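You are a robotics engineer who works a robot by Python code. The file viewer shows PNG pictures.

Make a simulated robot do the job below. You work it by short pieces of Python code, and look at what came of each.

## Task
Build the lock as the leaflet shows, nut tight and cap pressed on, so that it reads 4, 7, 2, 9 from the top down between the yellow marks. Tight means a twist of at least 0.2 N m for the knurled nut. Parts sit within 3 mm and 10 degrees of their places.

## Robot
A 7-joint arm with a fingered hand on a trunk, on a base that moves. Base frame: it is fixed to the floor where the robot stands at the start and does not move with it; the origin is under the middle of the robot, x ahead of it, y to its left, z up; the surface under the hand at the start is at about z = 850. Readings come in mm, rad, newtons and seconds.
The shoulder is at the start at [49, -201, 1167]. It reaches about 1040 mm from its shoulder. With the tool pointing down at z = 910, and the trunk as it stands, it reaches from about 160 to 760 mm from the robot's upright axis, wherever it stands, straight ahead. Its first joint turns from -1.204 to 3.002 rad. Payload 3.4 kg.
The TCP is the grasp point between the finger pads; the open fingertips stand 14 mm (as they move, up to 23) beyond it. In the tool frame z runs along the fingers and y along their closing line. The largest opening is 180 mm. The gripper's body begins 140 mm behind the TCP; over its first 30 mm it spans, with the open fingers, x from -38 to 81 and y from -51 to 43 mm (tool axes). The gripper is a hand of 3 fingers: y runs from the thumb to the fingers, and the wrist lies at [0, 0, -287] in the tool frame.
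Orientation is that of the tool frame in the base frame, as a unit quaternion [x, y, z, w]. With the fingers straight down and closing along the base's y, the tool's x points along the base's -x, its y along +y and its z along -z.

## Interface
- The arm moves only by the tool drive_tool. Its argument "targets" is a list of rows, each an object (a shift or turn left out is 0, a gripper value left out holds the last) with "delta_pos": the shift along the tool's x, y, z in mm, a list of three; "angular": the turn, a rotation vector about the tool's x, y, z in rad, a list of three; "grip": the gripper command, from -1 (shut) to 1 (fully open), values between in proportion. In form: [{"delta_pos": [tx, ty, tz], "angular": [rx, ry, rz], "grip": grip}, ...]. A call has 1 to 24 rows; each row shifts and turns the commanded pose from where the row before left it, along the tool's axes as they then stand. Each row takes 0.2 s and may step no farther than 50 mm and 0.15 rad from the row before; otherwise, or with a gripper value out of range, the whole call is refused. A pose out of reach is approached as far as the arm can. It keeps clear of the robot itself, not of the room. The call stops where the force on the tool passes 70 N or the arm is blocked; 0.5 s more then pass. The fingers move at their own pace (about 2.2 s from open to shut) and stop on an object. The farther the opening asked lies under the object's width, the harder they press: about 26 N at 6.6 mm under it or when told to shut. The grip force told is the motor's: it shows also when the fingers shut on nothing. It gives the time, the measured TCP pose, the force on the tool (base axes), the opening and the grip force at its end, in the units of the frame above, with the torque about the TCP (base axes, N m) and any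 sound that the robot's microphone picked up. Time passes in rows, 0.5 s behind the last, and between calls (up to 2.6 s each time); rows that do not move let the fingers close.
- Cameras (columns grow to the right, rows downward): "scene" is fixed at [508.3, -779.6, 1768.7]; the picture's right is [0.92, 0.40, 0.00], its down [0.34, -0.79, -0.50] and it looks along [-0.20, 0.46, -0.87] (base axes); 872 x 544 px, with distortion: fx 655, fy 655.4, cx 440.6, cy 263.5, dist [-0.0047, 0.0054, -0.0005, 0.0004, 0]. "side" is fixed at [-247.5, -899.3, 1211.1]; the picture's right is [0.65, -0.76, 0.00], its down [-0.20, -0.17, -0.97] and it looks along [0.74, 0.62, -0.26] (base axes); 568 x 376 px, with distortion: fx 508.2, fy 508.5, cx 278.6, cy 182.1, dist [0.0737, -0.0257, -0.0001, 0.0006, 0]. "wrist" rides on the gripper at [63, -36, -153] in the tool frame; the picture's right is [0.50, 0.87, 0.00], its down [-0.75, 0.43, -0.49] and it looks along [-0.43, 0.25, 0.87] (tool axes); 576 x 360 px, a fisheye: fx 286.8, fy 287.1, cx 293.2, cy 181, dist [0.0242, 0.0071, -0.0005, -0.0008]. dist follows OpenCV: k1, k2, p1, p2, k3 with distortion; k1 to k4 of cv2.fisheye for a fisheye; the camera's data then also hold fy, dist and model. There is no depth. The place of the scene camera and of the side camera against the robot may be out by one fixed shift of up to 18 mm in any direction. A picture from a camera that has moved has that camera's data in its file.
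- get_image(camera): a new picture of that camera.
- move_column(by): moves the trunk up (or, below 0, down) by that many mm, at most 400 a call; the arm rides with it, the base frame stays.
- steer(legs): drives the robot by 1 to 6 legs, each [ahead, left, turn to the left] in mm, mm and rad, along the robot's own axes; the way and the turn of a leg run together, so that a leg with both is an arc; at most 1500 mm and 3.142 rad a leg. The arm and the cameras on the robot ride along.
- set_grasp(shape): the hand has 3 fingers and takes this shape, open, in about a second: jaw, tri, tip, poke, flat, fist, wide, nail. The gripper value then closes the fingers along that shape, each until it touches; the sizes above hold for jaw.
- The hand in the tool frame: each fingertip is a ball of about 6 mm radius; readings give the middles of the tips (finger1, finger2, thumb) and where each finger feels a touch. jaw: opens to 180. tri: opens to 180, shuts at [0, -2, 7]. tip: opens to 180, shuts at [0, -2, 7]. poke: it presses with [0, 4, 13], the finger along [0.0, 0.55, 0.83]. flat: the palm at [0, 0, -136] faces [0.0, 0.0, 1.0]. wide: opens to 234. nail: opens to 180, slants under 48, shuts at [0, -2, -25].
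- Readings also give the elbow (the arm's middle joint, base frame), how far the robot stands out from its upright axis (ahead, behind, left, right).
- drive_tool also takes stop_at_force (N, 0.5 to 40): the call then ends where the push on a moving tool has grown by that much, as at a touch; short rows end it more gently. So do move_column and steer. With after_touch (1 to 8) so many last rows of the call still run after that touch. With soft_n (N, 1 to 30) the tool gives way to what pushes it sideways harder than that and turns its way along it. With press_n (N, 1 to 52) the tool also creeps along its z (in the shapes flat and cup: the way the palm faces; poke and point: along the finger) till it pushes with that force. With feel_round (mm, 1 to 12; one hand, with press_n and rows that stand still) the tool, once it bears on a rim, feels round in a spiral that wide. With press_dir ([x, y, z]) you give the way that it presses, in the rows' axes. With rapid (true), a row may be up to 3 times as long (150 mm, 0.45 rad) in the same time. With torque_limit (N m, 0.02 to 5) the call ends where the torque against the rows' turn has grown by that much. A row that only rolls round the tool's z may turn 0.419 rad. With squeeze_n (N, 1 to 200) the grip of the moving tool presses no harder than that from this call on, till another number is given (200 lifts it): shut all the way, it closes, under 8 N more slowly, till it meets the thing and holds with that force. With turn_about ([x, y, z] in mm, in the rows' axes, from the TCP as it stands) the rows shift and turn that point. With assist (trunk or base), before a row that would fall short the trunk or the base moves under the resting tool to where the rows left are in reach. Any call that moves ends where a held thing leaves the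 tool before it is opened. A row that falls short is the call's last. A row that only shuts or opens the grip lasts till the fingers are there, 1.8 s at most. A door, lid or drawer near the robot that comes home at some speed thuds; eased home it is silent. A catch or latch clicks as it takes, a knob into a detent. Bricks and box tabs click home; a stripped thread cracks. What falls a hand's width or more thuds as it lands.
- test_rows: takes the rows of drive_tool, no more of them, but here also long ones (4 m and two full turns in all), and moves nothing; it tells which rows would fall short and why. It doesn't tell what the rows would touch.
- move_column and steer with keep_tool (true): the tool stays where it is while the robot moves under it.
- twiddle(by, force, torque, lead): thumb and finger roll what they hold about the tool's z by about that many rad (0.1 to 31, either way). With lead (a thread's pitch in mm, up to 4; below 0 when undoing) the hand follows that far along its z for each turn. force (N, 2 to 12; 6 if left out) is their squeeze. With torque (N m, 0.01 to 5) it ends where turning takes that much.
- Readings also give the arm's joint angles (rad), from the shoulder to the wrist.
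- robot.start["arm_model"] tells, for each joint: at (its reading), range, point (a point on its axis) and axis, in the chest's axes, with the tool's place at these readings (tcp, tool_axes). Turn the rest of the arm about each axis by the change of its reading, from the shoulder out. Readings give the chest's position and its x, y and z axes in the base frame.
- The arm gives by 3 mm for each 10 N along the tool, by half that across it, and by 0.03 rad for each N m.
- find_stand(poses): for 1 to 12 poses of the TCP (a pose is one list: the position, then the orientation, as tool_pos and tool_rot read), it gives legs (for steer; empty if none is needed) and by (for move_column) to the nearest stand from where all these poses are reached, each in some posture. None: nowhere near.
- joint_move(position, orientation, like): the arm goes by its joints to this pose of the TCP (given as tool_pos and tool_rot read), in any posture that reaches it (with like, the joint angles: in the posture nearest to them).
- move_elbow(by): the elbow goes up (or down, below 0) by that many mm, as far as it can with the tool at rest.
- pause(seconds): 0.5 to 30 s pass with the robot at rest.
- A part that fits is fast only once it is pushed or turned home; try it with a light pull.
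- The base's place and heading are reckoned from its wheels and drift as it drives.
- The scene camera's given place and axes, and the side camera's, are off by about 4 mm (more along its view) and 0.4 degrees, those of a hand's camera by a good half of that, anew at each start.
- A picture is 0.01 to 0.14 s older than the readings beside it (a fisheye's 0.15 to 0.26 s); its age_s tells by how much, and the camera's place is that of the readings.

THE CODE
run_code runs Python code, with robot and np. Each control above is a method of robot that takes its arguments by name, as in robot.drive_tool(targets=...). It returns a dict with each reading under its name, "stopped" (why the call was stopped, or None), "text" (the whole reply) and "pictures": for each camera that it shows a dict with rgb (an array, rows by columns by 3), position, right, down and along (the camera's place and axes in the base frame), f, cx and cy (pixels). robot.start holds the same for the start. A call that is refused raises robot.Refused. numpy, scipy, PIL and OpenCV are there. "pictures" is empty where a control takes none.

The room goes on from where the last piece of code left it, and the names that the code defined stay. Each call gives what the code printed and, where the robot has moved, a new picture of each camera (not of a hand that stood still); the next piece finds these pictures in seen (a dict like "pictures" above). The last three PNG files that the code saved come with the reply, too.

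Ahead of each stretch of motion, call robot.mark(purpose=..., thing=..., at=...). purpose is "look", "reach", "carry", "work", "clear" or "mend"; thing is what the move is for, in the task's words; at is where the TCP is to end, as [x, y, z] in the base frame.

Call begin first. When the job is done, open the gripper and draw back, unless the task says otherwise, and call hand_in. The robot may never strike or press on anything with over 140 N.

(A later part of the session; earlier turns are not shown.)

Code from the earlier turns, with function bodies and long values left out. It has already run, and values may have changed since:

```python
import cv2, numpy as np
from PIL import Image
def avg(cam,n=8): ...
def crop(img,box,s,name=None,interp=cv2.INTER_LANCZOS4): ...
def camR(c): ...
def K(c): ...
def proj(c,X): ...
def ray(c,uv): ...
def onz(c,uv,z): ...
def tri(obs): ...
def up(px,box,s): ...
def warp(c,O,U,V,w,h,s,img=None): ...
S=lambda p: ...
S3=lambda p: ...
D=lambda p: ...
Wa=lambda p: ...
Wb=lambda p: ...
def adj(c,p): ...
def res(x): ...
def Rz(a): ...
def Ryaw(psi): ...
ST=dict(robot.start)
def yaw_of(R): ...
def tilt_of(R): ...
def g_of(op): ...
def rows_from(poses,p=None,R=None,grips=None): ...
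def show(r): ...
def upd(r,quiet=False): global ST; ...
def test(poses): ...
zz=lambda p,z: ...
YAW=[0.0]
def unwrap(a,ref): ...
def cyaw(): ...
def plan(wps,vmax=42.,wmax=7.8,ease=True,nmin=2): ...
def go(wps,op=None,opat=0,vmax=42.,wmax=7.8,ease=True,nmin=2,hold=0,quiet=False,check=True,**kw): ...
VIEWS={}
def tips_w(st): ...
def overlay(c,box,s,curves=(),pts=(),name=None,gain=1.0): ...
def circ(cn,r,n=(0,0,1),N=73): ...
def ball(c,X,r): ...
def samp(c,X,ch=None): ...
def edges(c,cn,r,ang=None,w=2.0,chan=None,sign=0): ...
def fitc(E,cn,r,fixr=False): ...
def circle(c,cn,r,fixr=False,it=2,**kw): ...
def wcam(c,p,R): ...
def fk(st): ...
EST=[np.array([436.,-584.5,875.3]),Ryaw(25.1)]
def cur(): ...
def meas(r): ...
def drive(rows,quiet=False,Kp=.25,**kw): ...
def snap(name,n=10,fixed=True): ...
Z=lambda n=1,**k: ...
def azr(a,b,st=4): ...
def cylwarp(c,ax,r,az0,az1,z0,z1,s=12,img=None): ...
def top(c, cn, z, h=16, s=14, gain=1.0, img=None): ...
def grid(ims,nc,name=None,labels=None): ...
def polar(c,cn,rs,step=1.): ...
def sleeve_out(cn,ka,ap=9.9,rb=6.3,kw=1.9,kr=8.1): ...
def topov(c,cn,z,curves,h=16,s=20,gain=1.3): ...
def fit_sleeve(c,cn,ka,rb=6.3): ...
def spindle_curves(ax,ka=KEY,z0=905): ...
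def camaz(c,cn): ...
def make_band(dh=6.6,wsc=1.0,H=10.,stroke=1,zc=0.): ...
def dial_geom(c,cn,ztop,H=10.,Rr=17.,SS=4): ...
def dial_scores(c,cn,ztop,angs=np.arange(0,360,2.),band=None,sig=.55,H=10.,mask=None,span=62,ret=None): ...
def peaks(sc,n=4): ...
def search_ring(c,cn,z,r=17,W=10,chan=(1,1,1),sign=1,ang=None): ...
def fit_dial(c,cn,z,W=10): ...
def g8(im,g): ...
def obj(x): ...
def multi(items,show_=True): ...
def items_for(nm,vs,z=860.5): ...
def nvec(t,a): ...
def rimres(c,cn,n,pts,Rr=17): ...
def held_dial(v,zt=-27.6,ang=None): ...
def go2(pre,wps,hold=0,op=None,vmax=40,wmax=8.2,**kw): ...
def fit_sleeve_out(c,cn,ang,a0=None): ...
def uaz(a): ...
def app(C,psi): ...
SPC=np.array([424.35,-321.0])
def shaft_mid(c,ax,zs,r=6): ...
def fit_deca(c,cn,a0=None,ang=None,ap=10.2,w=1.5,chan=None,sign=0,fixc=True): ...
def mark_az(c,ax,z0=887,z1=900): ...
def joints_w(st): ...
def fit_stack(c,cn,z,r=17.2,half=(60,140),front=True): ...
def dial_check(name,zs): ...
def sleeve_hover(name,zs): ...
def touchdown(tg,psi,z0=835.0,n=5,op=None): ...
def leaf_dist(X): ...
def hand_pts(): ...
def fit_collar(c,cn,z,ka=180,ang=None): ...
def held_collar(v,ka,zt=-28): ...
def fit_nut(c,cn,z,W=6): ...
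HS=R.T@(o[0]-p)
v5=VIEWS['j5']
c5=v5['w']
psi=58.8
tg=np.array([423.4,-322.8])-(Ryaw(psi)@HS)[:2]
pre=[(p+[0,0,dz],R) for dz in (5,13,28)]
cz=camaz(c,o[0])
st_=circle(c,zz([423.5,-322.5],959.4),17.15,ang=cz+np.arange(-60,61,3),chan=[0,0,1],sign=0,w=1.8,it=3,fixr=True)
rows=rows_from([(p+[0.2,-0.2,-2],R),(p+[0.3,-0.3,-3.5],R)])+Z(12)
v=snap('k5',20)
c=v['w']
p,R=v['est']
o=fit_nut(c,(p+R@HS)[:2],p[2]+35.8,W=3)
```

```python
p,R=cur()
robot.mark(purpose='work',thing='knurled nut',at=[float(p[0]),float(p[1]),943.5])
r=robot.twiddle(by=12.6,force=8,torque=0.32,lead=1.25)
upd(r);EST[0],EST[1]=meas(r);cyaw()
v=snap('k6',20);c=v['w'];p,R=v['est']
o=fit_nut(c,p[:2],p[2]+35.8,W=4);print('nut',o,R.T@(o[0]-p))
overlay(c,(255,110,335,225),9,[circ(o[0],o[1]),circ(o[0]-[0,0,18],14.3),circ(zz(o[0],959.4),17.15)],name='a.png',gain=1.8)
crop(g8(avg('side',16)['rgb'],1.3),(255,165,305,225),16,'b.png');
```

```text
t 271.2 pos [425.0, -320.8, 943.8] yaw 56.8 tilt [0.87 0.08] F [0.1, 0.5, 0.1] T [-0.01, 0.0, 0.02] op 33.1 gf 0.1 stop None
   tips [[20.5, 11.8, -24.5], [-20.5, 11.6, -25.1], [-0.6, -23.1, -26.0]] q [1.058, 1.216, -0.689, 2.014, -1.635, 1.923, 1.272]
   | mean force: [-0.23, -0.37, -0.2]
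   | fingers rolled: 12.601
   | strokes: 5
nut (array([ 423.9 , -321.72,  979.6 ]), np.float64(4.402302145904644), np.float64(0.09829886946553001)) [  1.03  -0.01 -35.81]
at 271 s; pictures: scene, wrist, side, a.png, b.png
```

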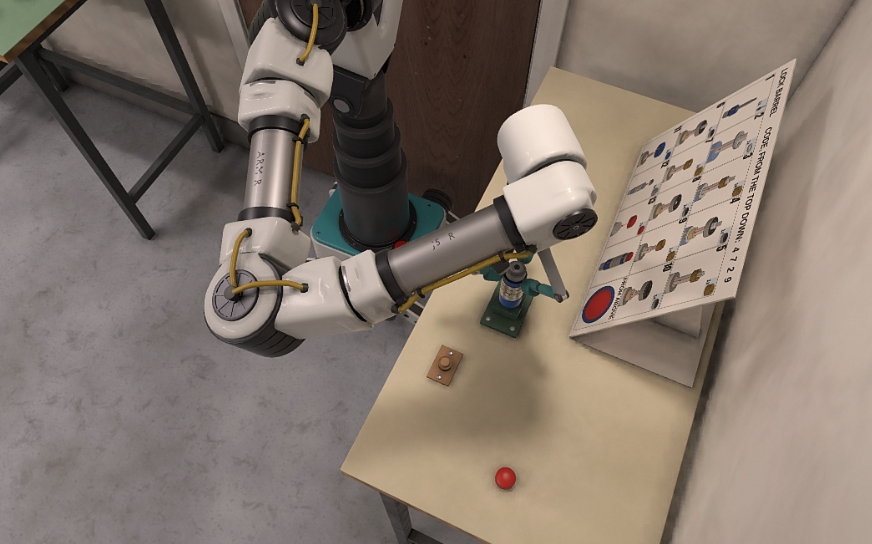

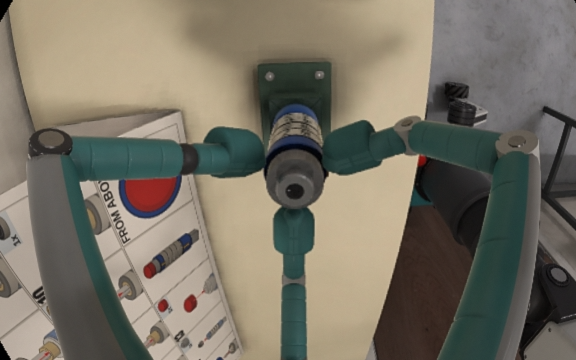

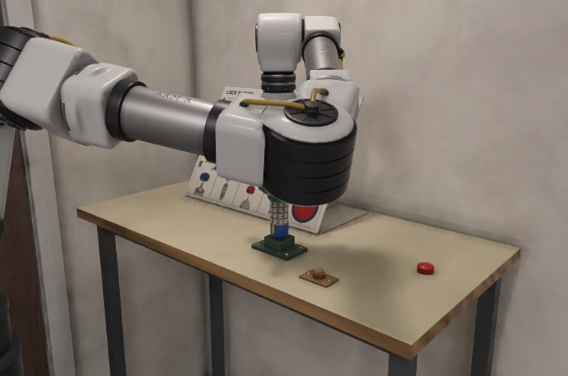

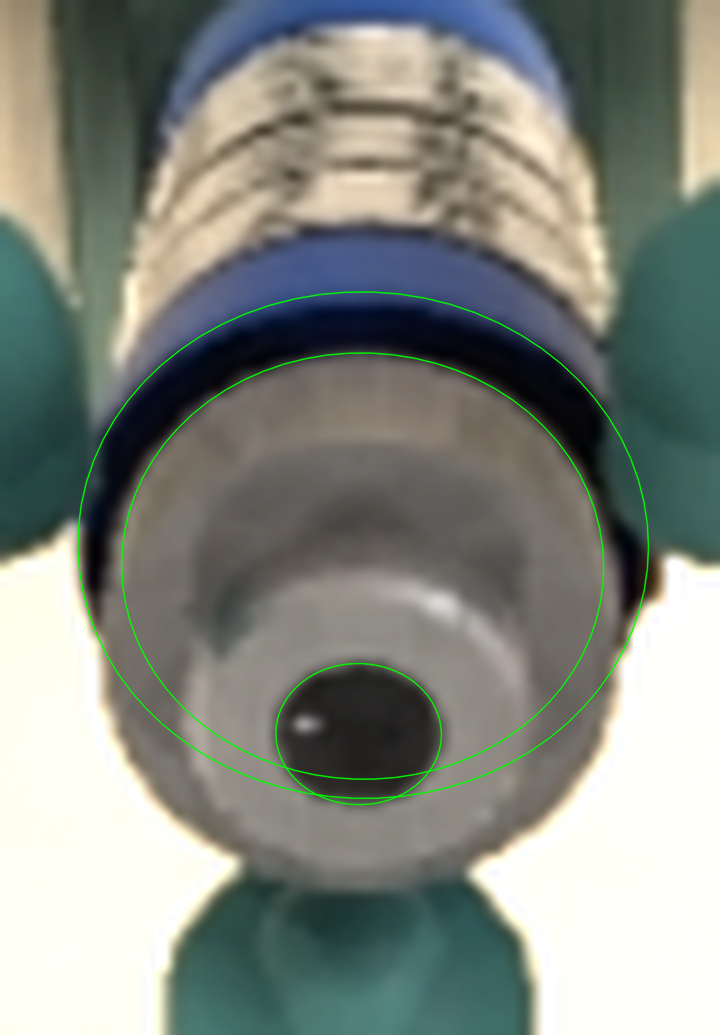

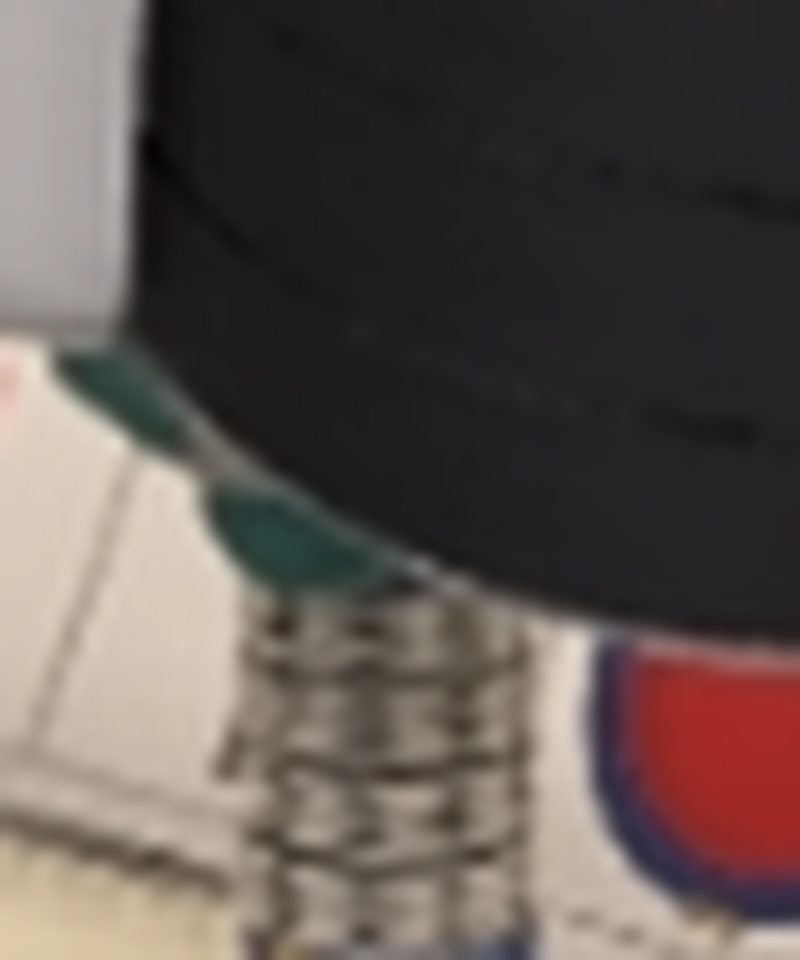

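```python
print('elbow',ST['elbow'])
p,R=cur()
robot.mark(purpose='work',thing='knurled nut',at=[float(p[0]),float(p[1]),943.])
r=robot.twiddle(by=7.5,force=10,torque=0.32,lead=1.25)
upd(r);EST[0],EST[1]=meas(r);cyaw();print('elbow',ST['elbow'])
v=snap('k7',20);c=v['w'];p,R=v['est']
o=fit_nut(c,p[:2],p[2]+35.8,W=4);print('nut',o,R.T@(o[0]-p))
overlay(c,(255,110,335,225),9,[circ(o[0],o[1]),circ(o[0]-[0,0,18],14.3),circ(zz(o[0],959.4),17.15)],name='a.png',gain=1.8)
crop(g8(avg('side',16)['rgb'],1.3),(245,165,315,265),10,'b.png');
```

```text
elbow [185.3, -554.7, 1107.6]
t 299.5 pos [425.4, -319.2, 941.7] yaw -12.5 tilt [0.83 0.25] F [-0.1, -0.8, 0.1] T [0.01, 0.04, 0.02] op 33.7 gf 0.0 stop None
   tips [[20.5, 11.8, -24.5], [-20.5, 12.1, -25.1], [-0.6, -23.1, -26.0]] q [0.986, 1.183, -0.599, 2.014, -1.663, 1.963, 2.48]
   | mean force: [0.03, -0.17, -0.53]
   | fingers rolled: 7.505
   | strokes: 3
elbow [191.9, -552.0, 1097.2]
nut (array([ 423.57, -320.65,  977.5 ]), np.float64(4.38764708685488), np.float64(0.05711255193673681)) [  0.99  -1.54 -35.83]
at 300 s; pictures: scene, wrist, side, a.png, b.png
```

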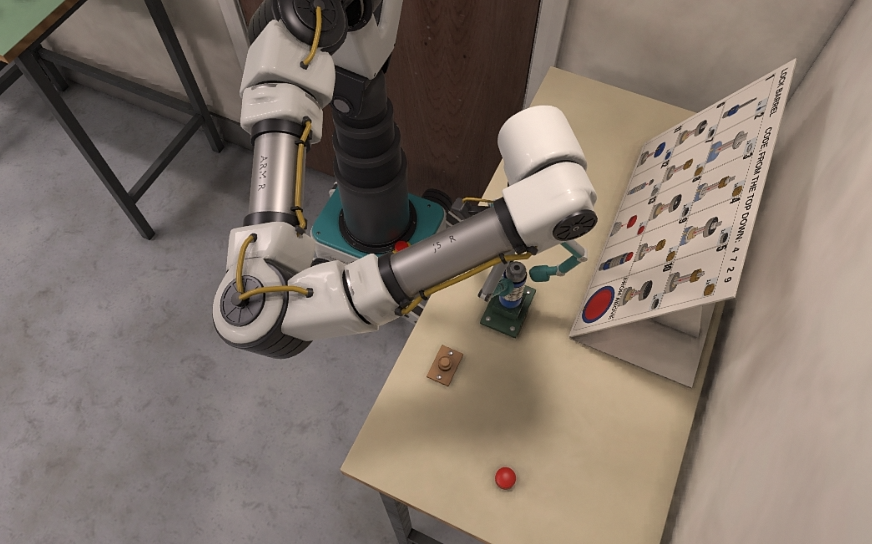

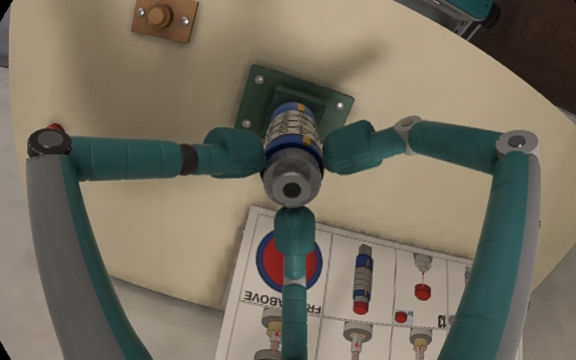

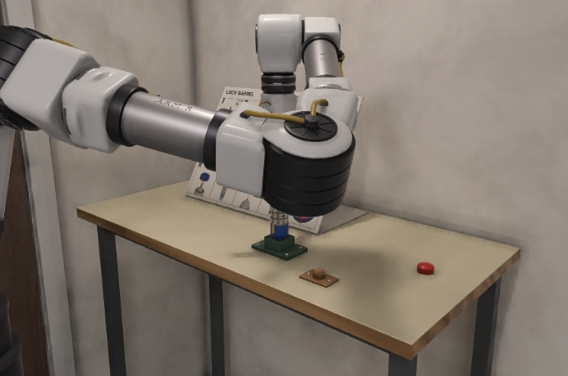

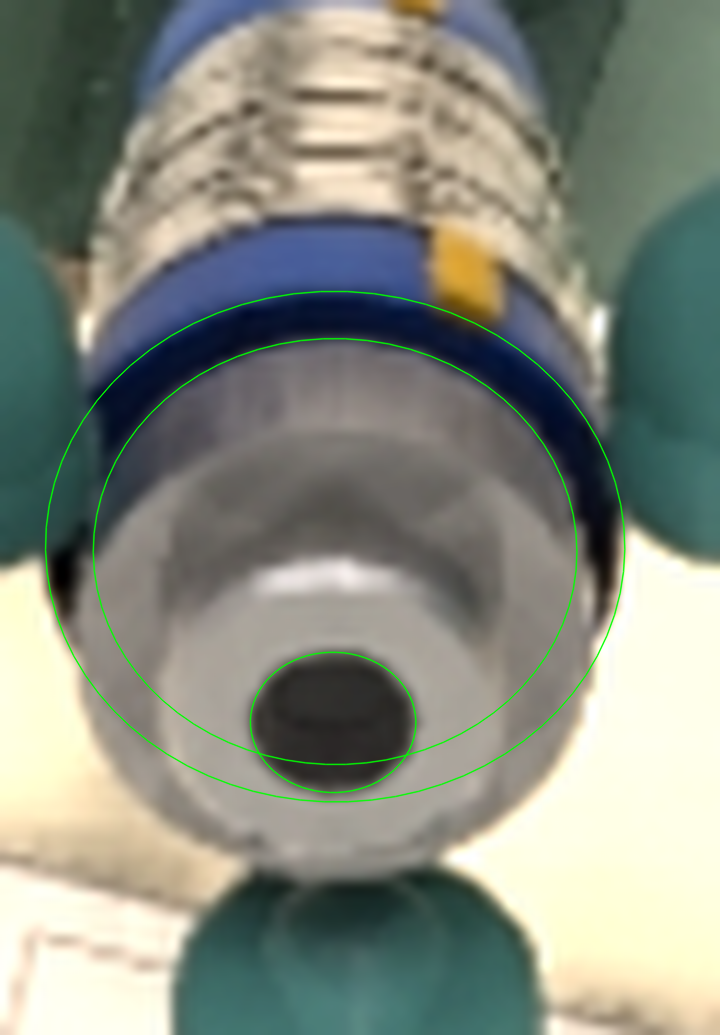

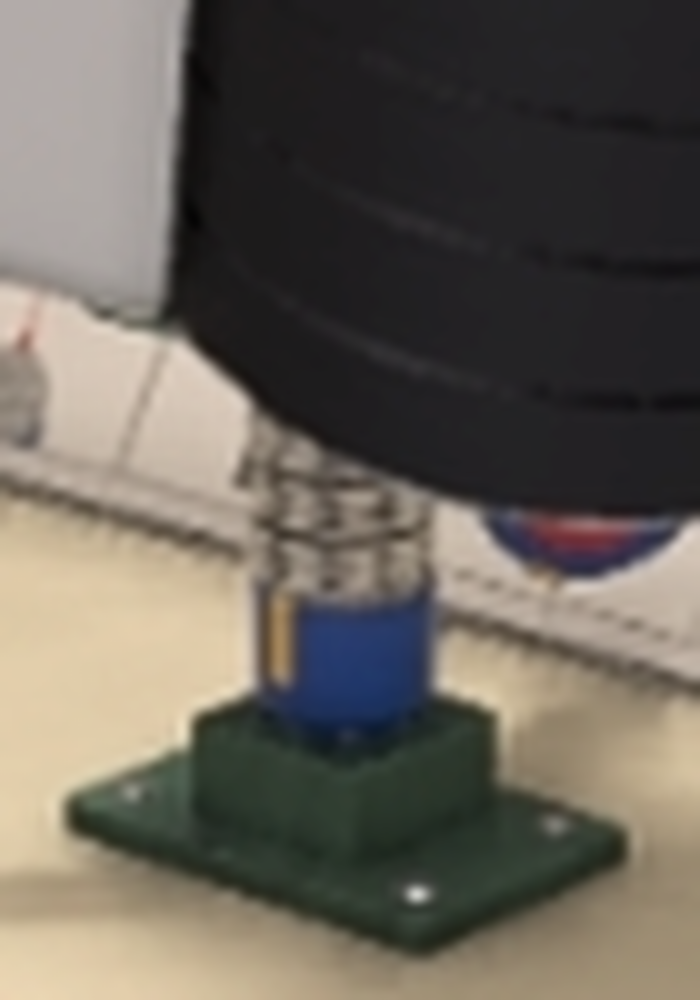

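```python
print(ST['text'])
ims=[]
for nm in ('k5','k6','k7'):
    v=VIEWS[nm];c=v['w'];p,R=v['est']
    o=fit_nut(c,p[:2],p[2]+35.8,W=4);cz=camaz(c,o[0])
    # radial profile along the camera's azimuth: image rows of the edges
    u=proj(c,o[0][None])[0]
    col=v['wraw']['fl'][:,int(round(u[0]))-1:int(round(u[0]))+2].mean(1)
    from scipy.ndimage import zoom as zm
    g=np.linalg.norm(np.gradient(zm(col,(8,1),order=3),axis=0),axis=1);yy=np.linspace(0,359,len(g))
    pk=[(round(yy[i],2),round(g[i],1)) for i in range(1,len(g)-1) if g[i]>g[i-1] and g[i]>=g[i+1] and g[i]>1.2 and 128<yy[i]<212]
    print(nm,p,u,[(float(a),float(b)) for a,b in pk])
    ims.append(crop(np.clip((v['wraw']['fl']/255)**0.6*400-60,0,255).astype(np.uint8),(int(u[0])-16,int(u[1])-16,int(u[0])+16,int(u[1])+16),14))
Image.fromarray(np.hstack(ims)).save('a.png')
ims=[]
for nm in ('k1','k5','k6','k7'):
    c=VIEWS[nm]['s'];ims.append(crop(g8(c['rgb'],1.4),(492,250,540,320),8))
Image.fromarray(np.hstack(ims)).save('b.png')
```

```text
time: 299.5
tool_pos: [425.4, -319.2, 941.7]
tool_rot: [0.109, 0.994, 0.003, 0.007]
wrist_force: [-0.1, -0.8, 0.1]
mean force: [0.03, -0.17, -0.53]
torque: [0.01, 0.04, 0.02]
opening: 33.7
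grasp_force: 0.0
shape: nail
fingertips: [[20.5, 11.8, -24.5], [-20.5, 12.1, -25.1], [-0.6, -23.1, -26.0]]
joint angles: [0.986, 1.183, -0.599, 2.014, -1.663, 1.963, 2.48]
elbow: [191.9, -552.0, 1097.2]
trunk travel left (down, up): [-284.0, 259.0]
robot x, y, heading: [-0.5, 0.9, 0.001]
stands out: [521.0, 255.0, 238.0, 640.0]
chest position: [28.6, -5.7, 1178.1]
chest axes: [[0.996, 0.0005, -0.0897], [0.0, 1.0, 0.0055], [0.0897, -0.0055, 0.9959]]
fingers rolled: 7.505
strokes: 3
k5 [ 426.1 -321.4  947.1] [294.16 191.11] [(128.81, 1.899999976158142), (132.3, 9.600000381469727), (134.55, 2.9000000953674316), (140.91, 4.699999809265137), (149.26, 5.699999809265137), (158.61, 3.5), (163.73, 1.2999999523162842), (172.7, 3.700000047683716), (181.18, 1.2000000476837158), (182.93, 7.900000095367432), (198.64, 4.800000190734863), (206.0, 4.900000095367432)]
k6 [ 425.  -320.8  943.8] [294.34 191.2 ] [(128.56, 14.0), (129.81, 2.5), (134.17, 8.899999618530273), (135.79, 3.0999999046325684), (143.4, 5.199999809265137), (148.64, 5.699999809265137), (158.61, 2.299999952316284), (172.7, 3.5), (182.93, 6.599999904632568), (198.64, 5.300000190734863), (206.12, 2.200000047683716), (208.49, 5.800000190734863)]
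k7 [ 425.4 -319.2  941.7] [291.51 189.9 ] [(128.81, 2.4000000953674316), (133.18, 9.600000381469727), (134.67, 5.5), (142.15, 4.900000095367432), (147.27, 6.300000190734863), (157.49, 2.5), (161.73, 1.2000000476837158), (171.58, 9.300000190734863), (174.95, 4.400000095367432), (180.19, 1.600000023841858), (181.68, 8.199999809265137), (198.02, 5.800000190734863), (204.63, 2.200000047683716), (207.37, 7.400000095367432)]
at 300 s; pictures: a.png, b.png
```

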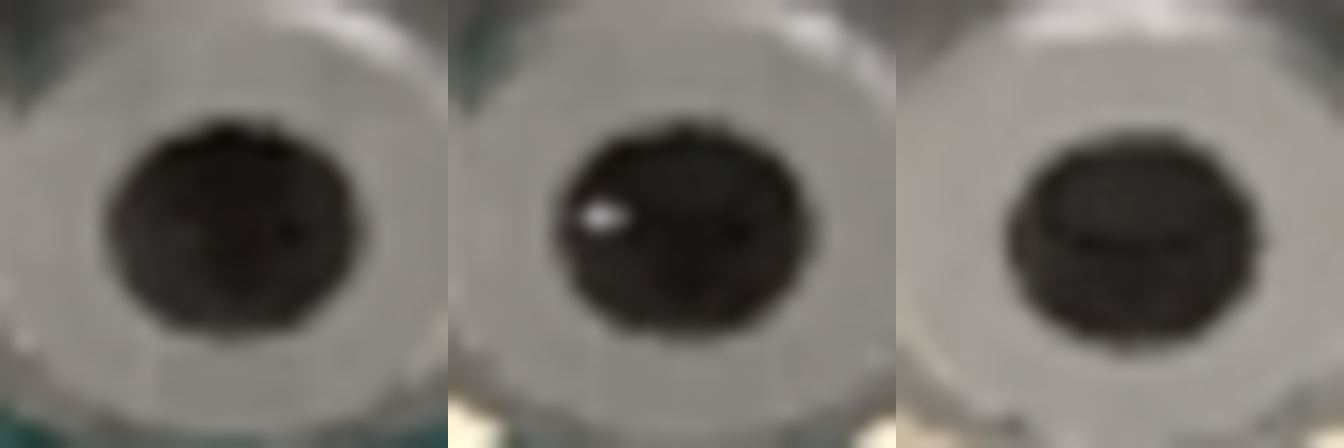

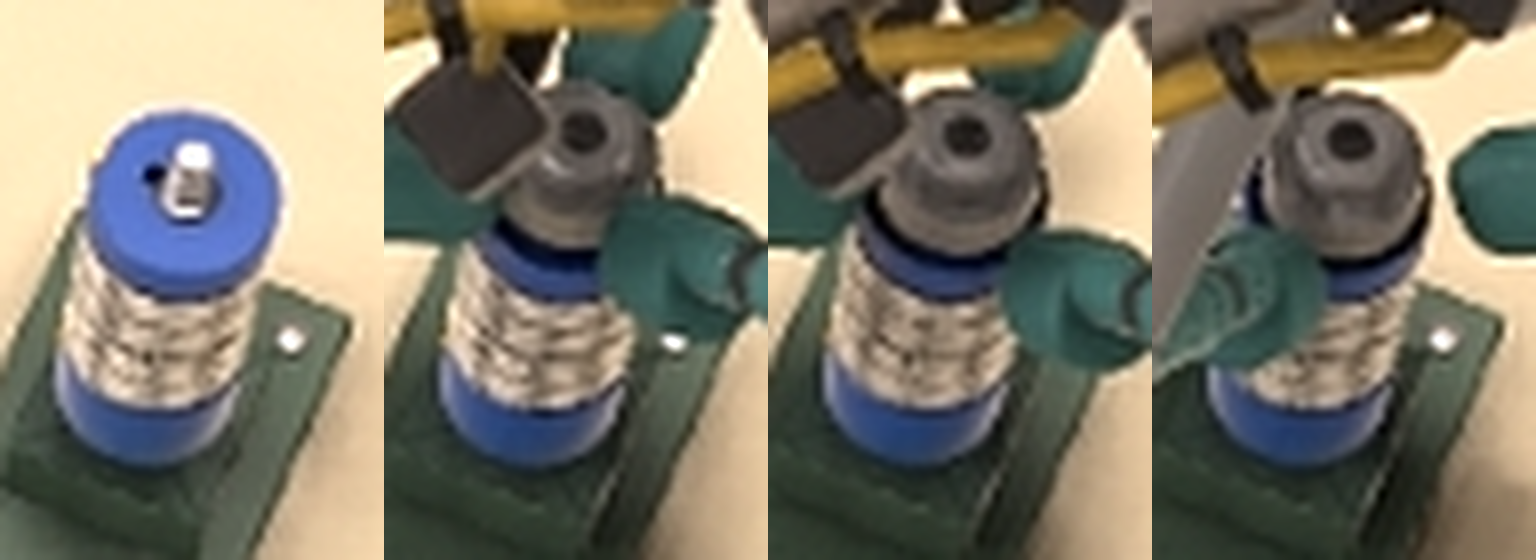

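```python
p,R=cur();y0=cyaw();psi=215.
C_=SPC+np.array([0.3,0.6]);tg=app(C_,psi)
robot.mark(purpose='work',thing='knurled nut',at=[float(tg[0]),float(tg[1]),943.])
rows=rows_from([(zz(tg,943.2),Ryaw(y0+4))],grips=[g_of(42)])
tot=np.radians(psi-y0-4);w=np.array([.5,.85]+[1]*7+[.85,.5]);w=w/w.sum()*tot;print(w.max())
rows+=[dict(delta_pos=[0,0,0],angular=[0,0,-float(a)]) for a in w]+Z(1)
t=robot.test_rows(targets=rows)['text'];print(t);assert t.startswith('every row')
r=drive(rows);YAW[0]=psi;print(cyaw(),'elbow',ST['elbow'])
v=snap('k8',20);c=v['w'];p,R=v['est']
o=fit_nut(c,p[:2],977.5,W=4);print('nut',o,R.T@(o[0]-p))
overlay(c,(235,110,355,245),6,[circ(o[0],o[1]),circ(o[0]-[0,0,18],14.3),circ(zz(o[0],959.4),17.15)],name='a.png',gain=1.8)
```

```text
0.40217400249778046
every row is in reach
fingertips at the last pose, as now bent (base frame): [[449.0, -316.0, 967.0], [417.0, -340.0, 967.0], [413.0, -300.0, 967.0]]
t 302.8 pos [426.4, -319.2, 943.1] yaw -145.3 tilt [ 0.18 -0.18] F [0.1, 0.3, -0.3] T [0.0, 0.0, 0.03] op 42.2 gf 0.0 stop None
   tips [[23.6, 14.3, -25.4], [-24.7, 14.4, -25.4], [-0.3, -27.8, -25.7]] q [1.154, 1.234, -0.82, 2.005, -1.614, 1.885, -1.475]
   | joints allow a turn about the tool's z of: [4.363, -1.396]
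   est [ 425.85 -318.47  943.18] dev [ 0.74 -0.98 -0.1 ]
214.92359261078457 elbow [187.7, -553.9, 1126.0]
nut (array([ 423.99, -321.99,  977.5 ]), np.float64(4.4254110983502315), np.float64(0.07523306369345795)) [ -3.53   1.86 -34.32]
at 303 s; pictures: scene, wrist, side, a.png
```

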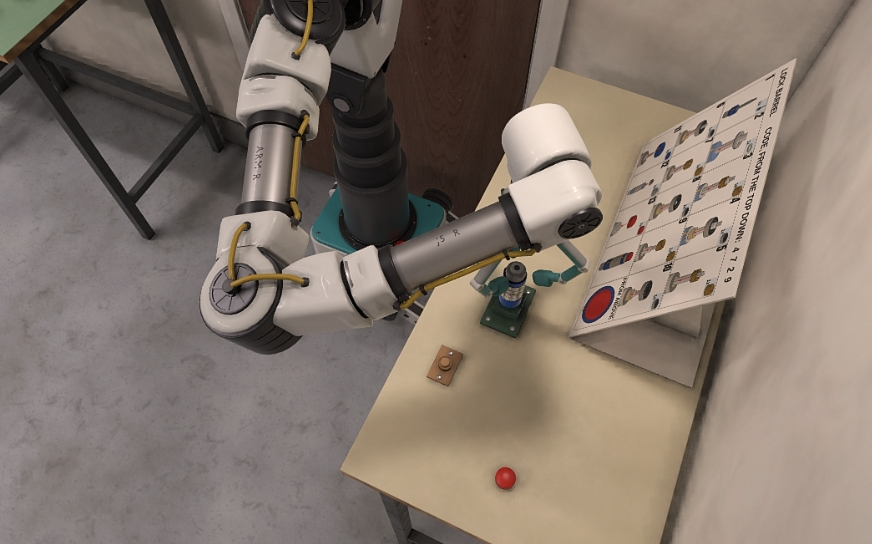

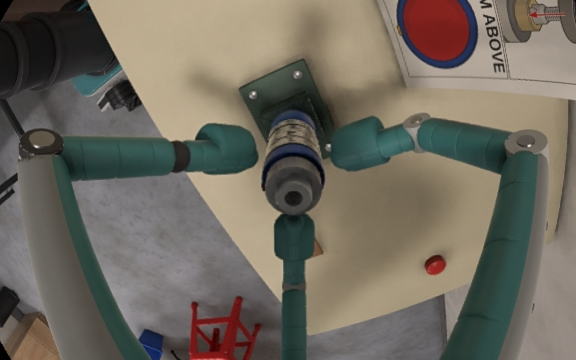

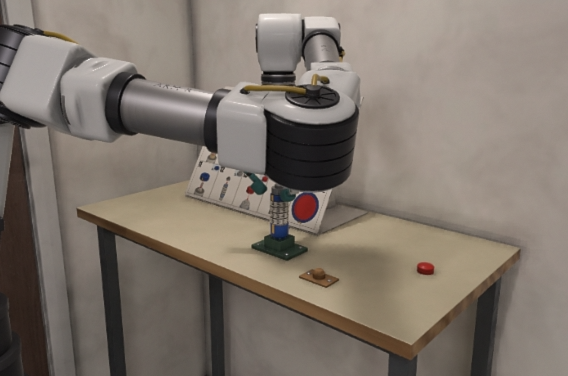

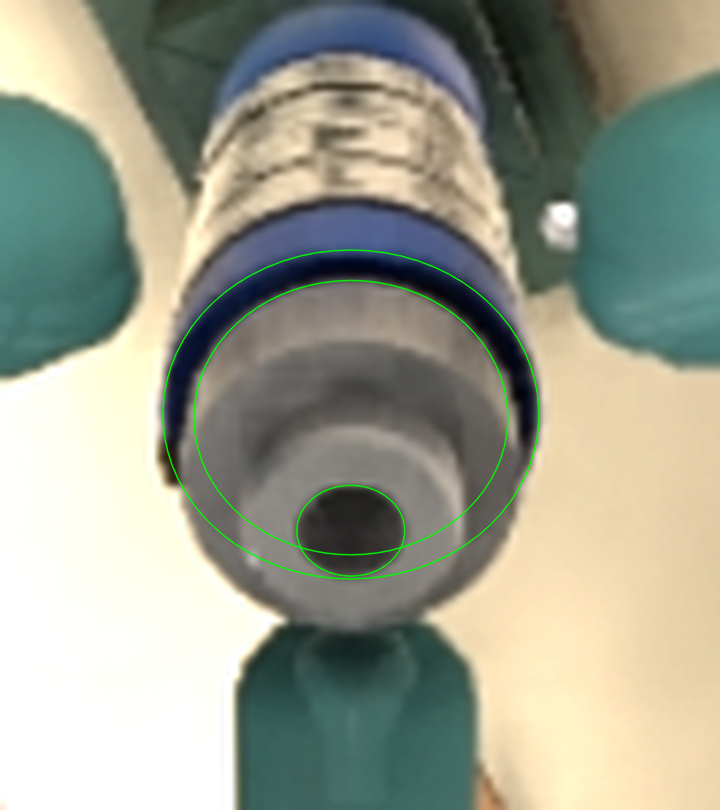

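```python
def blob(c,X,rad=4,dark=False):
    u=proj(c,np.array(X,float)[None])[0];im=c['rgb'].astype(float).mean(2)
    for i in range(3):
        x0,y0=int(round(u[0])),int(round(u[1]));yy,xx=np.mgrid[y0-rad:y0+rad+1,x0-rad:x0+rad+1];w=im[yy,xx]
        w=(w.max()-w) if dark else (w-w.min());w=np.clip(w-0.5*w.max(),0,None);u=np.array([(w*xx).sum(),(w*yy).sum()])/w.sum()
    return u
for nm in ('k5','k6','k7','k8'):
    c=VIEWS[nm]['s'];print(nm,'scene bore px',blob(c,[424,-321,977.5],3,True))
ims=[]
for nm in ('h5','j5','k5','k6','k7','k8'):
    c=VIEWS[nm]['w'];im=top(c,[424.35,-321],858,h=50,s=4,gain=1.5).copy()
    for k in (-30,0,30):
        cv2.line(im,(200+4*k,0),(200+4*k,400),(0,255,0),1);cv2.line(im,(0,200+4*k),(400,200+4*k),(0,255,0),1)
    cv2.putText(im,nm,(5,20),0,.7,(255,0,0),2);ims.append(im)
Image.fromarray(np.vstack([np.hstack(ims[:3]),np.hstack(ims[3:])])).save('a.png')
for nm in ('h5','j5','k5','k6','k7','k8'):
    v=VIEWS[nm];c=v['w'];p,R=v['est'];cz=camaz(c,p)
    b_=circle(c,zz(SPC,880),17.15,ang=cz+np.arange(-55,56,3),chan=[0,0,1],sign=-1,w=4,it=3,fixr=True)
    print(nm,'cz',round(cz),'est',p,'meas',v['st']['tool_pos'],'blue foot',b_[0],round(b_[2],2))
```

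```text
k5 scene bore px [516.48 266.16]
k6 scene bore px [516.42 266.53]
k7 scene bore px [516.36 267.07]
k8 scene bore px [516.32 267.16]
h5 cz 40 est [ 425.2 -319.   920.2] meas [425.2, -319.0, 920.2] blue foot [ 423.92 -320.39  880.  ] 0.09
j5 cz 269 est [ 422.4 -322.8  929.6] meas [422.4, -322.8, 929.6] blue foot [ 424.03 -322.3   880.  ] 0.1
k5 cz 268 est [ 426.1 -321.4  947.1] meas [426.1, -321.4, 947.1] blue foot [ 425.58 -322.26  880.  ] 0.05
k6 cz 265 est [ 425.  -320.8  943.8] meas [425.0, -320.8, 943.8] blue foot [ 424.23 -321.94  880.  ] 0.05
k7 cz 197 est [ 425.4 -319.2  941.7] meas [425.4, -319.2, 941.7] blue foot [ 423.3  -320.78  880.  ] 0.06
k8 cz 65 est [ 425.85 -318.47  943.18] meas [426.4, -319.2, 943.1] blue foot [ 424.07 -321.31  880.  ] 0.1
at 303 s; pictures: a.png
```

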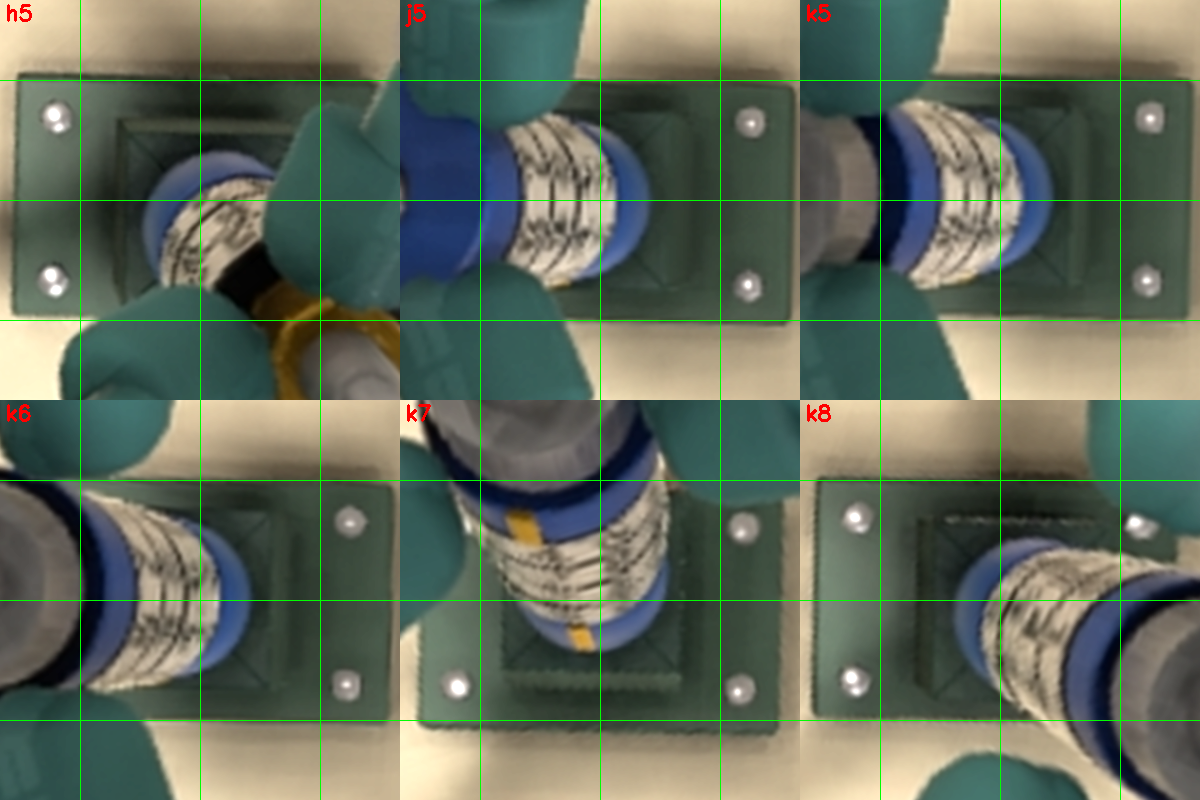

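```python
p,R=cur()
robot.mark(purpose='work',thing='knurled nut',at=[423.5,-321.8,943.])
rows=rows_from([(np.array([423.4,-321.9,943.0]),R)])+Z(1)+Z(1,grip=-1)
rows+=[dict(delta_pos=[0,0,0.03],angular=[0,0,a]) for a in [0.08]+[0.145]*20]
t=robot.test_rows(targets=rows)['text'];print(t);assert t.startswith('every row')
r=drive(rows,squeeze_n=15,torque_limit=0.3)
EST[0],EST[1]=meas(r);YAW[0]=130;print(cyaw())
v=snap('k9',20);c=v['w'];p,R=v['est']
o=fit_nut(c,p[:2],977.5,W=4);print('nut',o,R.T@(o[0]-p))
overlay(c,(235,110,355,245),6,[circ(o[0],o[1]),circ(o[0]-[0,0,18],14.3),circ(zz(o[0],959.4),17.15)],name='a.png',gain=1.8)
print('scene bore px',blob(v['s'],[424,-321,977.5],3,True))
```

```text
every row is in reach
fingertips at the last pose, as now bent (base frame): [[397.0, -329.0, 967.0], [431.0, -296.0, 967.0], [442.0, -342.0, 967.0]]
t 309.1 pos [424.3, -322.3, 941.1] yaw 43.9 tilt [-0.23 -0.34] F [0.6, 0.0, -1.2] T [0.04, 0.04, 0.03] op 23.7 gf 11.2 stop None
   tips [[14.2, 9.2, -26.6], [-15.2, 9.6, -25.9], [-0.3, -16.7, -26.1]] q [1.138, 1.241, -0.798, 2.005, -1.613, 1.895, 1.499]
   | touch: [[11.6, 6.8, -24.1], [-10.7, 8.9, -24.6], [-0.2, -13.6, -25.6]]
   | joints allow a turn about the tool's z of: [1.396, -4.363]
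   est [ 423.63 -322.    942.05] dev [ 0.9  -0.4  -1.27]
43.9005691983791
nut (array([ 423.07, -322.4 ,  977.5 ]), np.float64(4.356014940994644), np.float64(0.053068706863029114)) [  1.21   0.73 -36.39]
scene bore px [515.24 267.31]
at 309 s; pictures: scene, wrist, side, a.png
```

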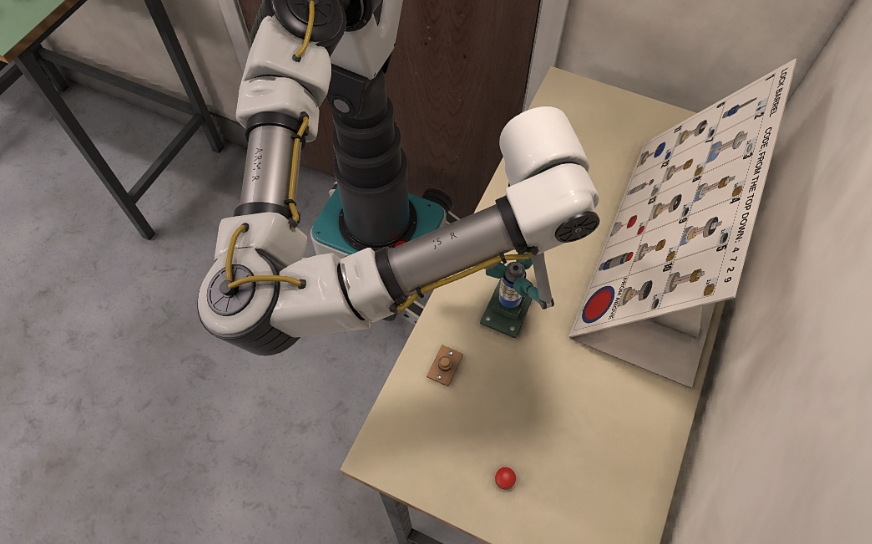

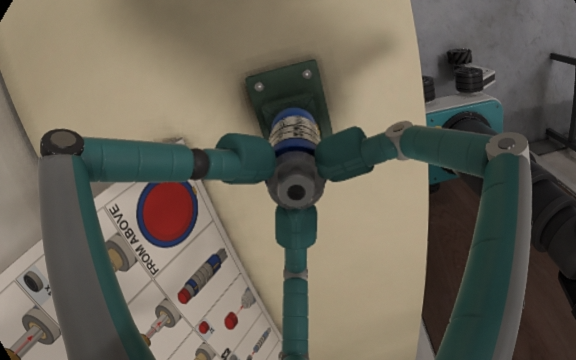

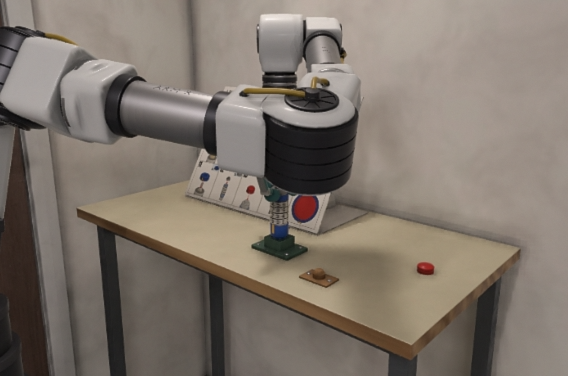

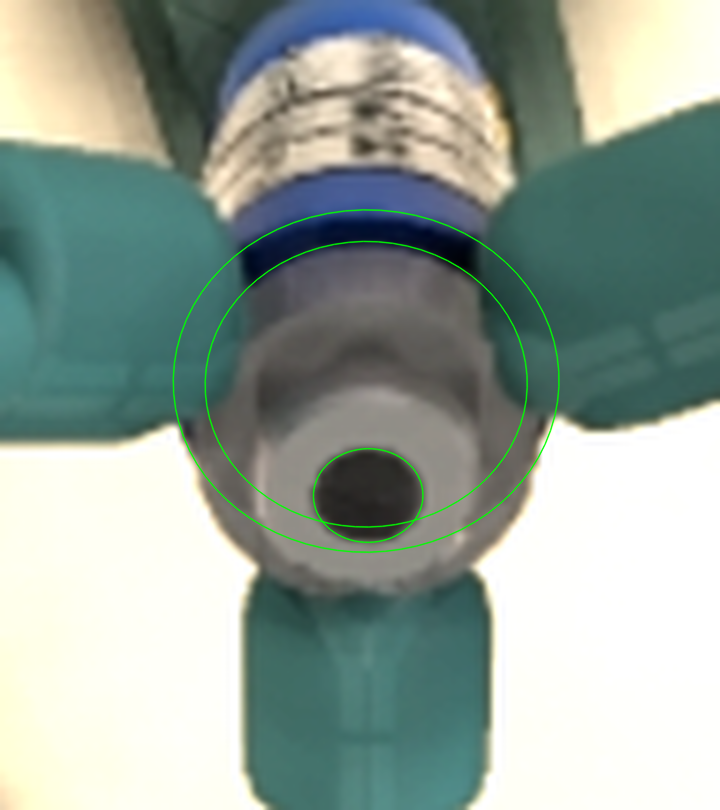

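```python
v=snap('k9',60)
ims=[]
for nm in ('k5','k6','k7','k8','k9'):
    v=VIEWS[nm];c=v['w'];p,R=v['est']
    o=fit_nut(c,p[:2],{'k5':982,'k6':979}.get(nm,977.5),W=5)
    u=proj(c,o[0][None])[0];fl=v['wraw']['fl']
    M=np.array([[14,0,-14*(u[0]-11)],[0,14,-14*(u[1]-11)]],float)
    im=cv2.warpAffine(fl,M,(308,308),flags=cv2.INTER_CUBIC)
    lo=np.percentile(im[110:200,110:200],1);hi=np.percentile(im[110:200,110:200],90)
    ims.append(np.clip((im-lo)/(hi-lo)*180+10,0,255).astype(np.uint8))
    col=fl[:,int(round(u[0]))-1:int(round(u[0]))+2].mean(1)
    g=np.linalg.norm(np.gradient(zm(col,(8,1),order=3),axis=0),axis=1);yy=np.linspace(0,359,len(g))
    pk=[(round(yy[i]-u[1],1),round(g[i],1)) for i in range(1,len(g)-1) if g[i]>g[i-1] and g[i]>=g[i+1] and g[i]>1.5 and 128<yy[i]<175]
    print(nm,u,[(float(a),round(float(b),1)) for a,b in pk])
a=np.hstack(ims).copy();a[154,:]=[0,255,0]
Image.fromarray(a).save('a.png')
```

```text
k5 [294.16 191.11] [(-62.3, 1.9), (-58.8, 9.6), (-56.6, 2.9), (-50.2, 4.7), (-41.9, 5.7), (-32.5, 3.5), (-18.4, 3.7)]
k6 [294.34 191.2 ] [(-62.6, 14.0), (-61.4, 2.5), (-57.0, 8.9), (-55.4, 3.1), (-47.8, 5.2), (-42.6, 5.7), (-32.6, 2.3), (-18.5, 3.5)]
k7 [291.51 189.9 ] [(-61.1, 2.4), (-56.7, 9.6), (-55.2, 5.5), (-47.7, 4.9), (-42.6, 6.3), (-32.4, 2.5), (-18.3, 9.3), (-14.9, 4.4)]
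k8 [292.97 198.09] [(-68.9, 6.8), (-67.5, 12.8), (-65.4, 8.5), (-63.7, 10.0), (-62.2, 5.9), (-58.7, 6.8), (-57.6, 5.1), (-55.8, 11.6), (-54.3, 5.4), (-45.7, 5.8), (-42.0, 6.8), (-31.6, 3.9), (-25.5, 1.6)]
k9 [295.86 192.21] [(-63.3, 5.6), (-59.3, 6.2), (-57.2, 7.6), (-54.9, 7.9), (-53.5, 4.3), (-46.4, 4.5), (-41.6, 3.9), (-18.4, 3.5)]
at 309 s; pictures: a.png
```

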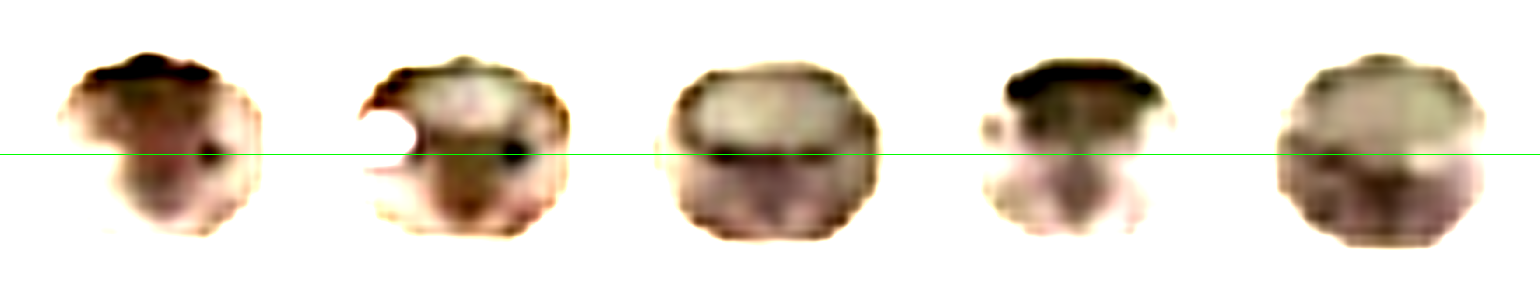

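```python
robot.mark(purpose='work',thing='knurled nut',at=[float(x) for x in cur()[0]])
rows=[dict(delta_pos=[0,0,0.02],angular=[0,0,a]) for a in [0.08]+[0.135]*9]
t=robot.test_rows(targets=rows)['text'];print(t);assert t.startswith('every row')
r=drive(rows,squeeze_n=15,torque_limit=0.3)
EST[0],EST[1]=meas(r);YAW[0]=0;print(cyaw())
def nutlook(name):
    v=snap(name,40);c=v['w'];p,R=v['est']
    o=fit_nut(c,p[:2],977,W=5);print('nut',o,R.T@(o[0]-p))
    u=proj(c,o[0][None])[0];fl=v['wraw']['fl']
    M=np.array([[14,0,-14*(u[0]-11)],[0,14,-14*(u[1]-11)]],float)
    im=cv2.warpAffine(fl,M,(308,308),flags=cv2.INTER_CUBIC)
    lo=np.percentile(im[110:200,110:200],1);hi=np.percentile(im[110:200,110:200],90)
    im=np.clip((im-lo)/(hi-lo)*180+10,0,255).astype(np.uint8);im[154]=[0,255,0]
    a=overlay(c,(235,110,355,245),6,[circ(o[0],o[1])],gain=1.8).copy();a[-308:,:308]=im
    Image.fromarray(a).save('a.png')
    col=fl[:,int(round(u[0]))-1:int(round(u[0]))+2].mean(1)
    g=np.linalg.norm(np.gradient(zm(col,(8,1),order=3),axis=0),axis=1);yy=np.linspace(0,359,len(g))
    print(u,[(round(float(yy[i]-u[1]),1),round(float(g[i]),1)) for i in range(1,len(g)-1) if g[i]>g[i-1] and g[i]>=g[i+1] and g[i]>1.5 and 128<yy[i]<175])
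    return o
o=nutlook('k10')
```

```text
every row is in reach
fingertips at the last pose, as now bent (base frame): [[416.0, -306.0, 968.0], [442.0, -321.0, 968.0], [415.0, -337.0, 968.0]]
t 311.6 pos [424.5, -322.1, 941.0] yaw -30.4 tilt [ 0.19 -0.17] F [0.1, 1.1, 0.0] T [0.01, -0.02, 0.06] op 22.4 gf 15.0 stop None
   tips [[14.2, 9.2, -26.6], [-14.6, 9.9, -24.9], [0.5, -14.4, -26.2]] q [1.147, 1.248, -0.806, 2.011, -1.611, 1.885, 2.796]
   | touch: [[13.2, 6.2, -19.5], [-11.3, 7.9, -19.4], [0.5, -12.8, -25.8]]
   | joints allow a turn about the tool's z of: [0.175, -5.76]
   est [ 424.35 -322.25  940.93] dev [0.2 0.2 0.1]
-30.379574339566773
nut (array([ 423.96, -321.36,  977.  ]), np.float64(4.330578495849558), np.float64(0.05220759831207156)) [  0.69   0.34 -36.  ]
[294.6  192.24] [(-62.8, 6.1), (-61.6, 5.3), (-59.7, 3.0), (-55.4, 2.4), (-53.7, 2.8), (-46.8, 4.1), (-42.5, 4.8), (-32.4, 2.2), (-18.3, 5.7)]
at 312 s; pictures: scene, wrist, side, a.png
```

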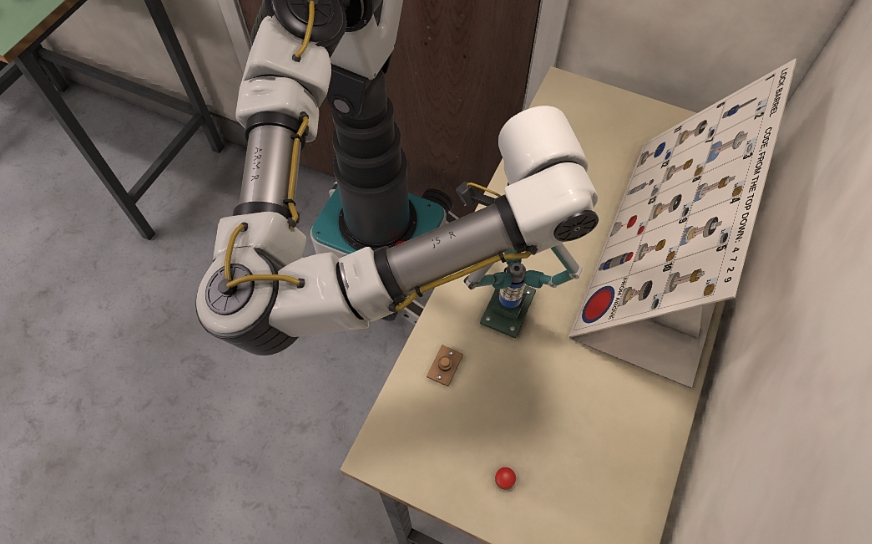

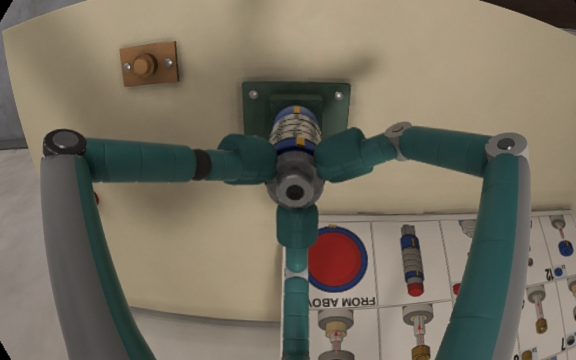

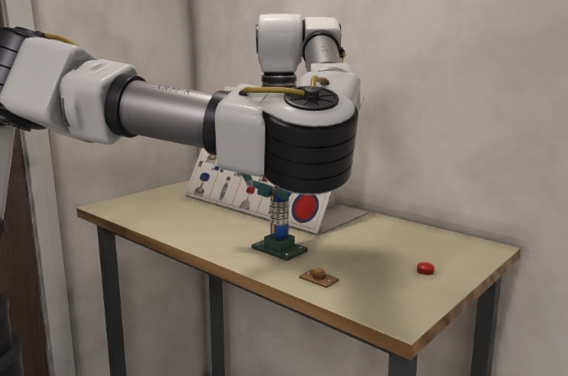

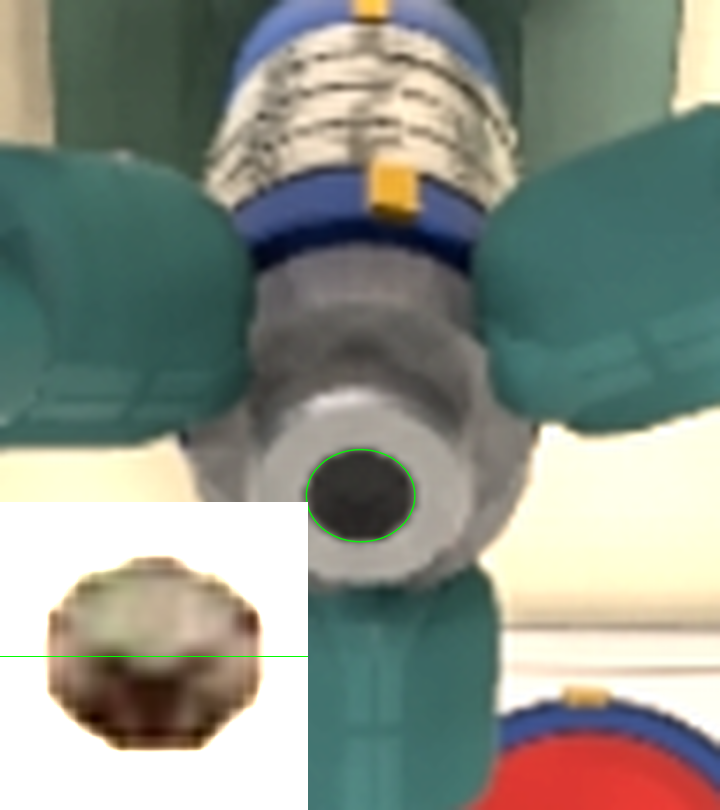

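```python
p,R=cur();y0=cyaw();psi=150.
tg=np.array([424.3,-321.4])-(Ryaw(psi)@[0.8,0.5,0])[:2]
robot.mark(purpose='work',thing='knurled nut',at=[float(tg[0]),float(tg[1]),943.])
rows=Z(1,grip=g_of(38))+rows_from([(zz(tg,943.2),Ryaw(y0+6))])
tot=np.radians(psi-y0-6);w=np.array([.7]+[1]*6+[.85,.5]);w=w/w.sum()*tot;print(w.max())
rows+=[dict(delta_pos=[0,0,0],angular=[0,0,-float(a)]) for a in w]+Z(1)
t=robot.test_rows(targets=rows)['text'];print(t);assert t.startswith('every row')
r=drive(rows);YAW[0]=psi;print(cyaw(),'elbow',ST['elbow'])
o=nutlook('k11')
```

```text
0.37807425098778336
every row is in reach
fingertips at the last pose, as now bent (base frame): [[431.0, -337.0, 970.0], [405.0, -322.0, 969.0], [431.0, -308.0, 970.0]]
t 315.1 pos [423.3, -321.4, 944.5] yaw 150.3 tilt [-0.25 -0.05] F [-0.2, 0.0, -0.1] T [-0.01, 0.0, 0.02] op 37.7 gf 0.1 stop None
   tips [[22.3, 12.7, -25.8], [-22.0, 13.5, -25.7], [-0.2, -26.0, -25.1]] q [1.157, 1.243, -0.815, 2.007, -1.602, 1.892, -0.354]
   | joints allow a turn about the tool's z of: [3.316, -2.618]
   est [ 423.72 -320.78  943.53] dev [-0.56 -0.83  1.3 ]
150.0859456037202 elbow [186.7, -558.7, 1124.1]
nut (array([ 426.47, -320.91,  977.  ]), np.float64(4.324112487608996), np.float64(0.05227765601314971)) [  2.43  -1.23 -33.48]
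[293.59 185.44] [(-56.9, 3.3), (-55.0, 4.6), (-53.3, 6.6), (-51.8, 4.0), (-44.9, 3.7), (-40.9, 8.6), (-31.9, 2.6), (-18.0, 5.8)]
at 315 s; pictures: scene, wrist, side, a.png
```

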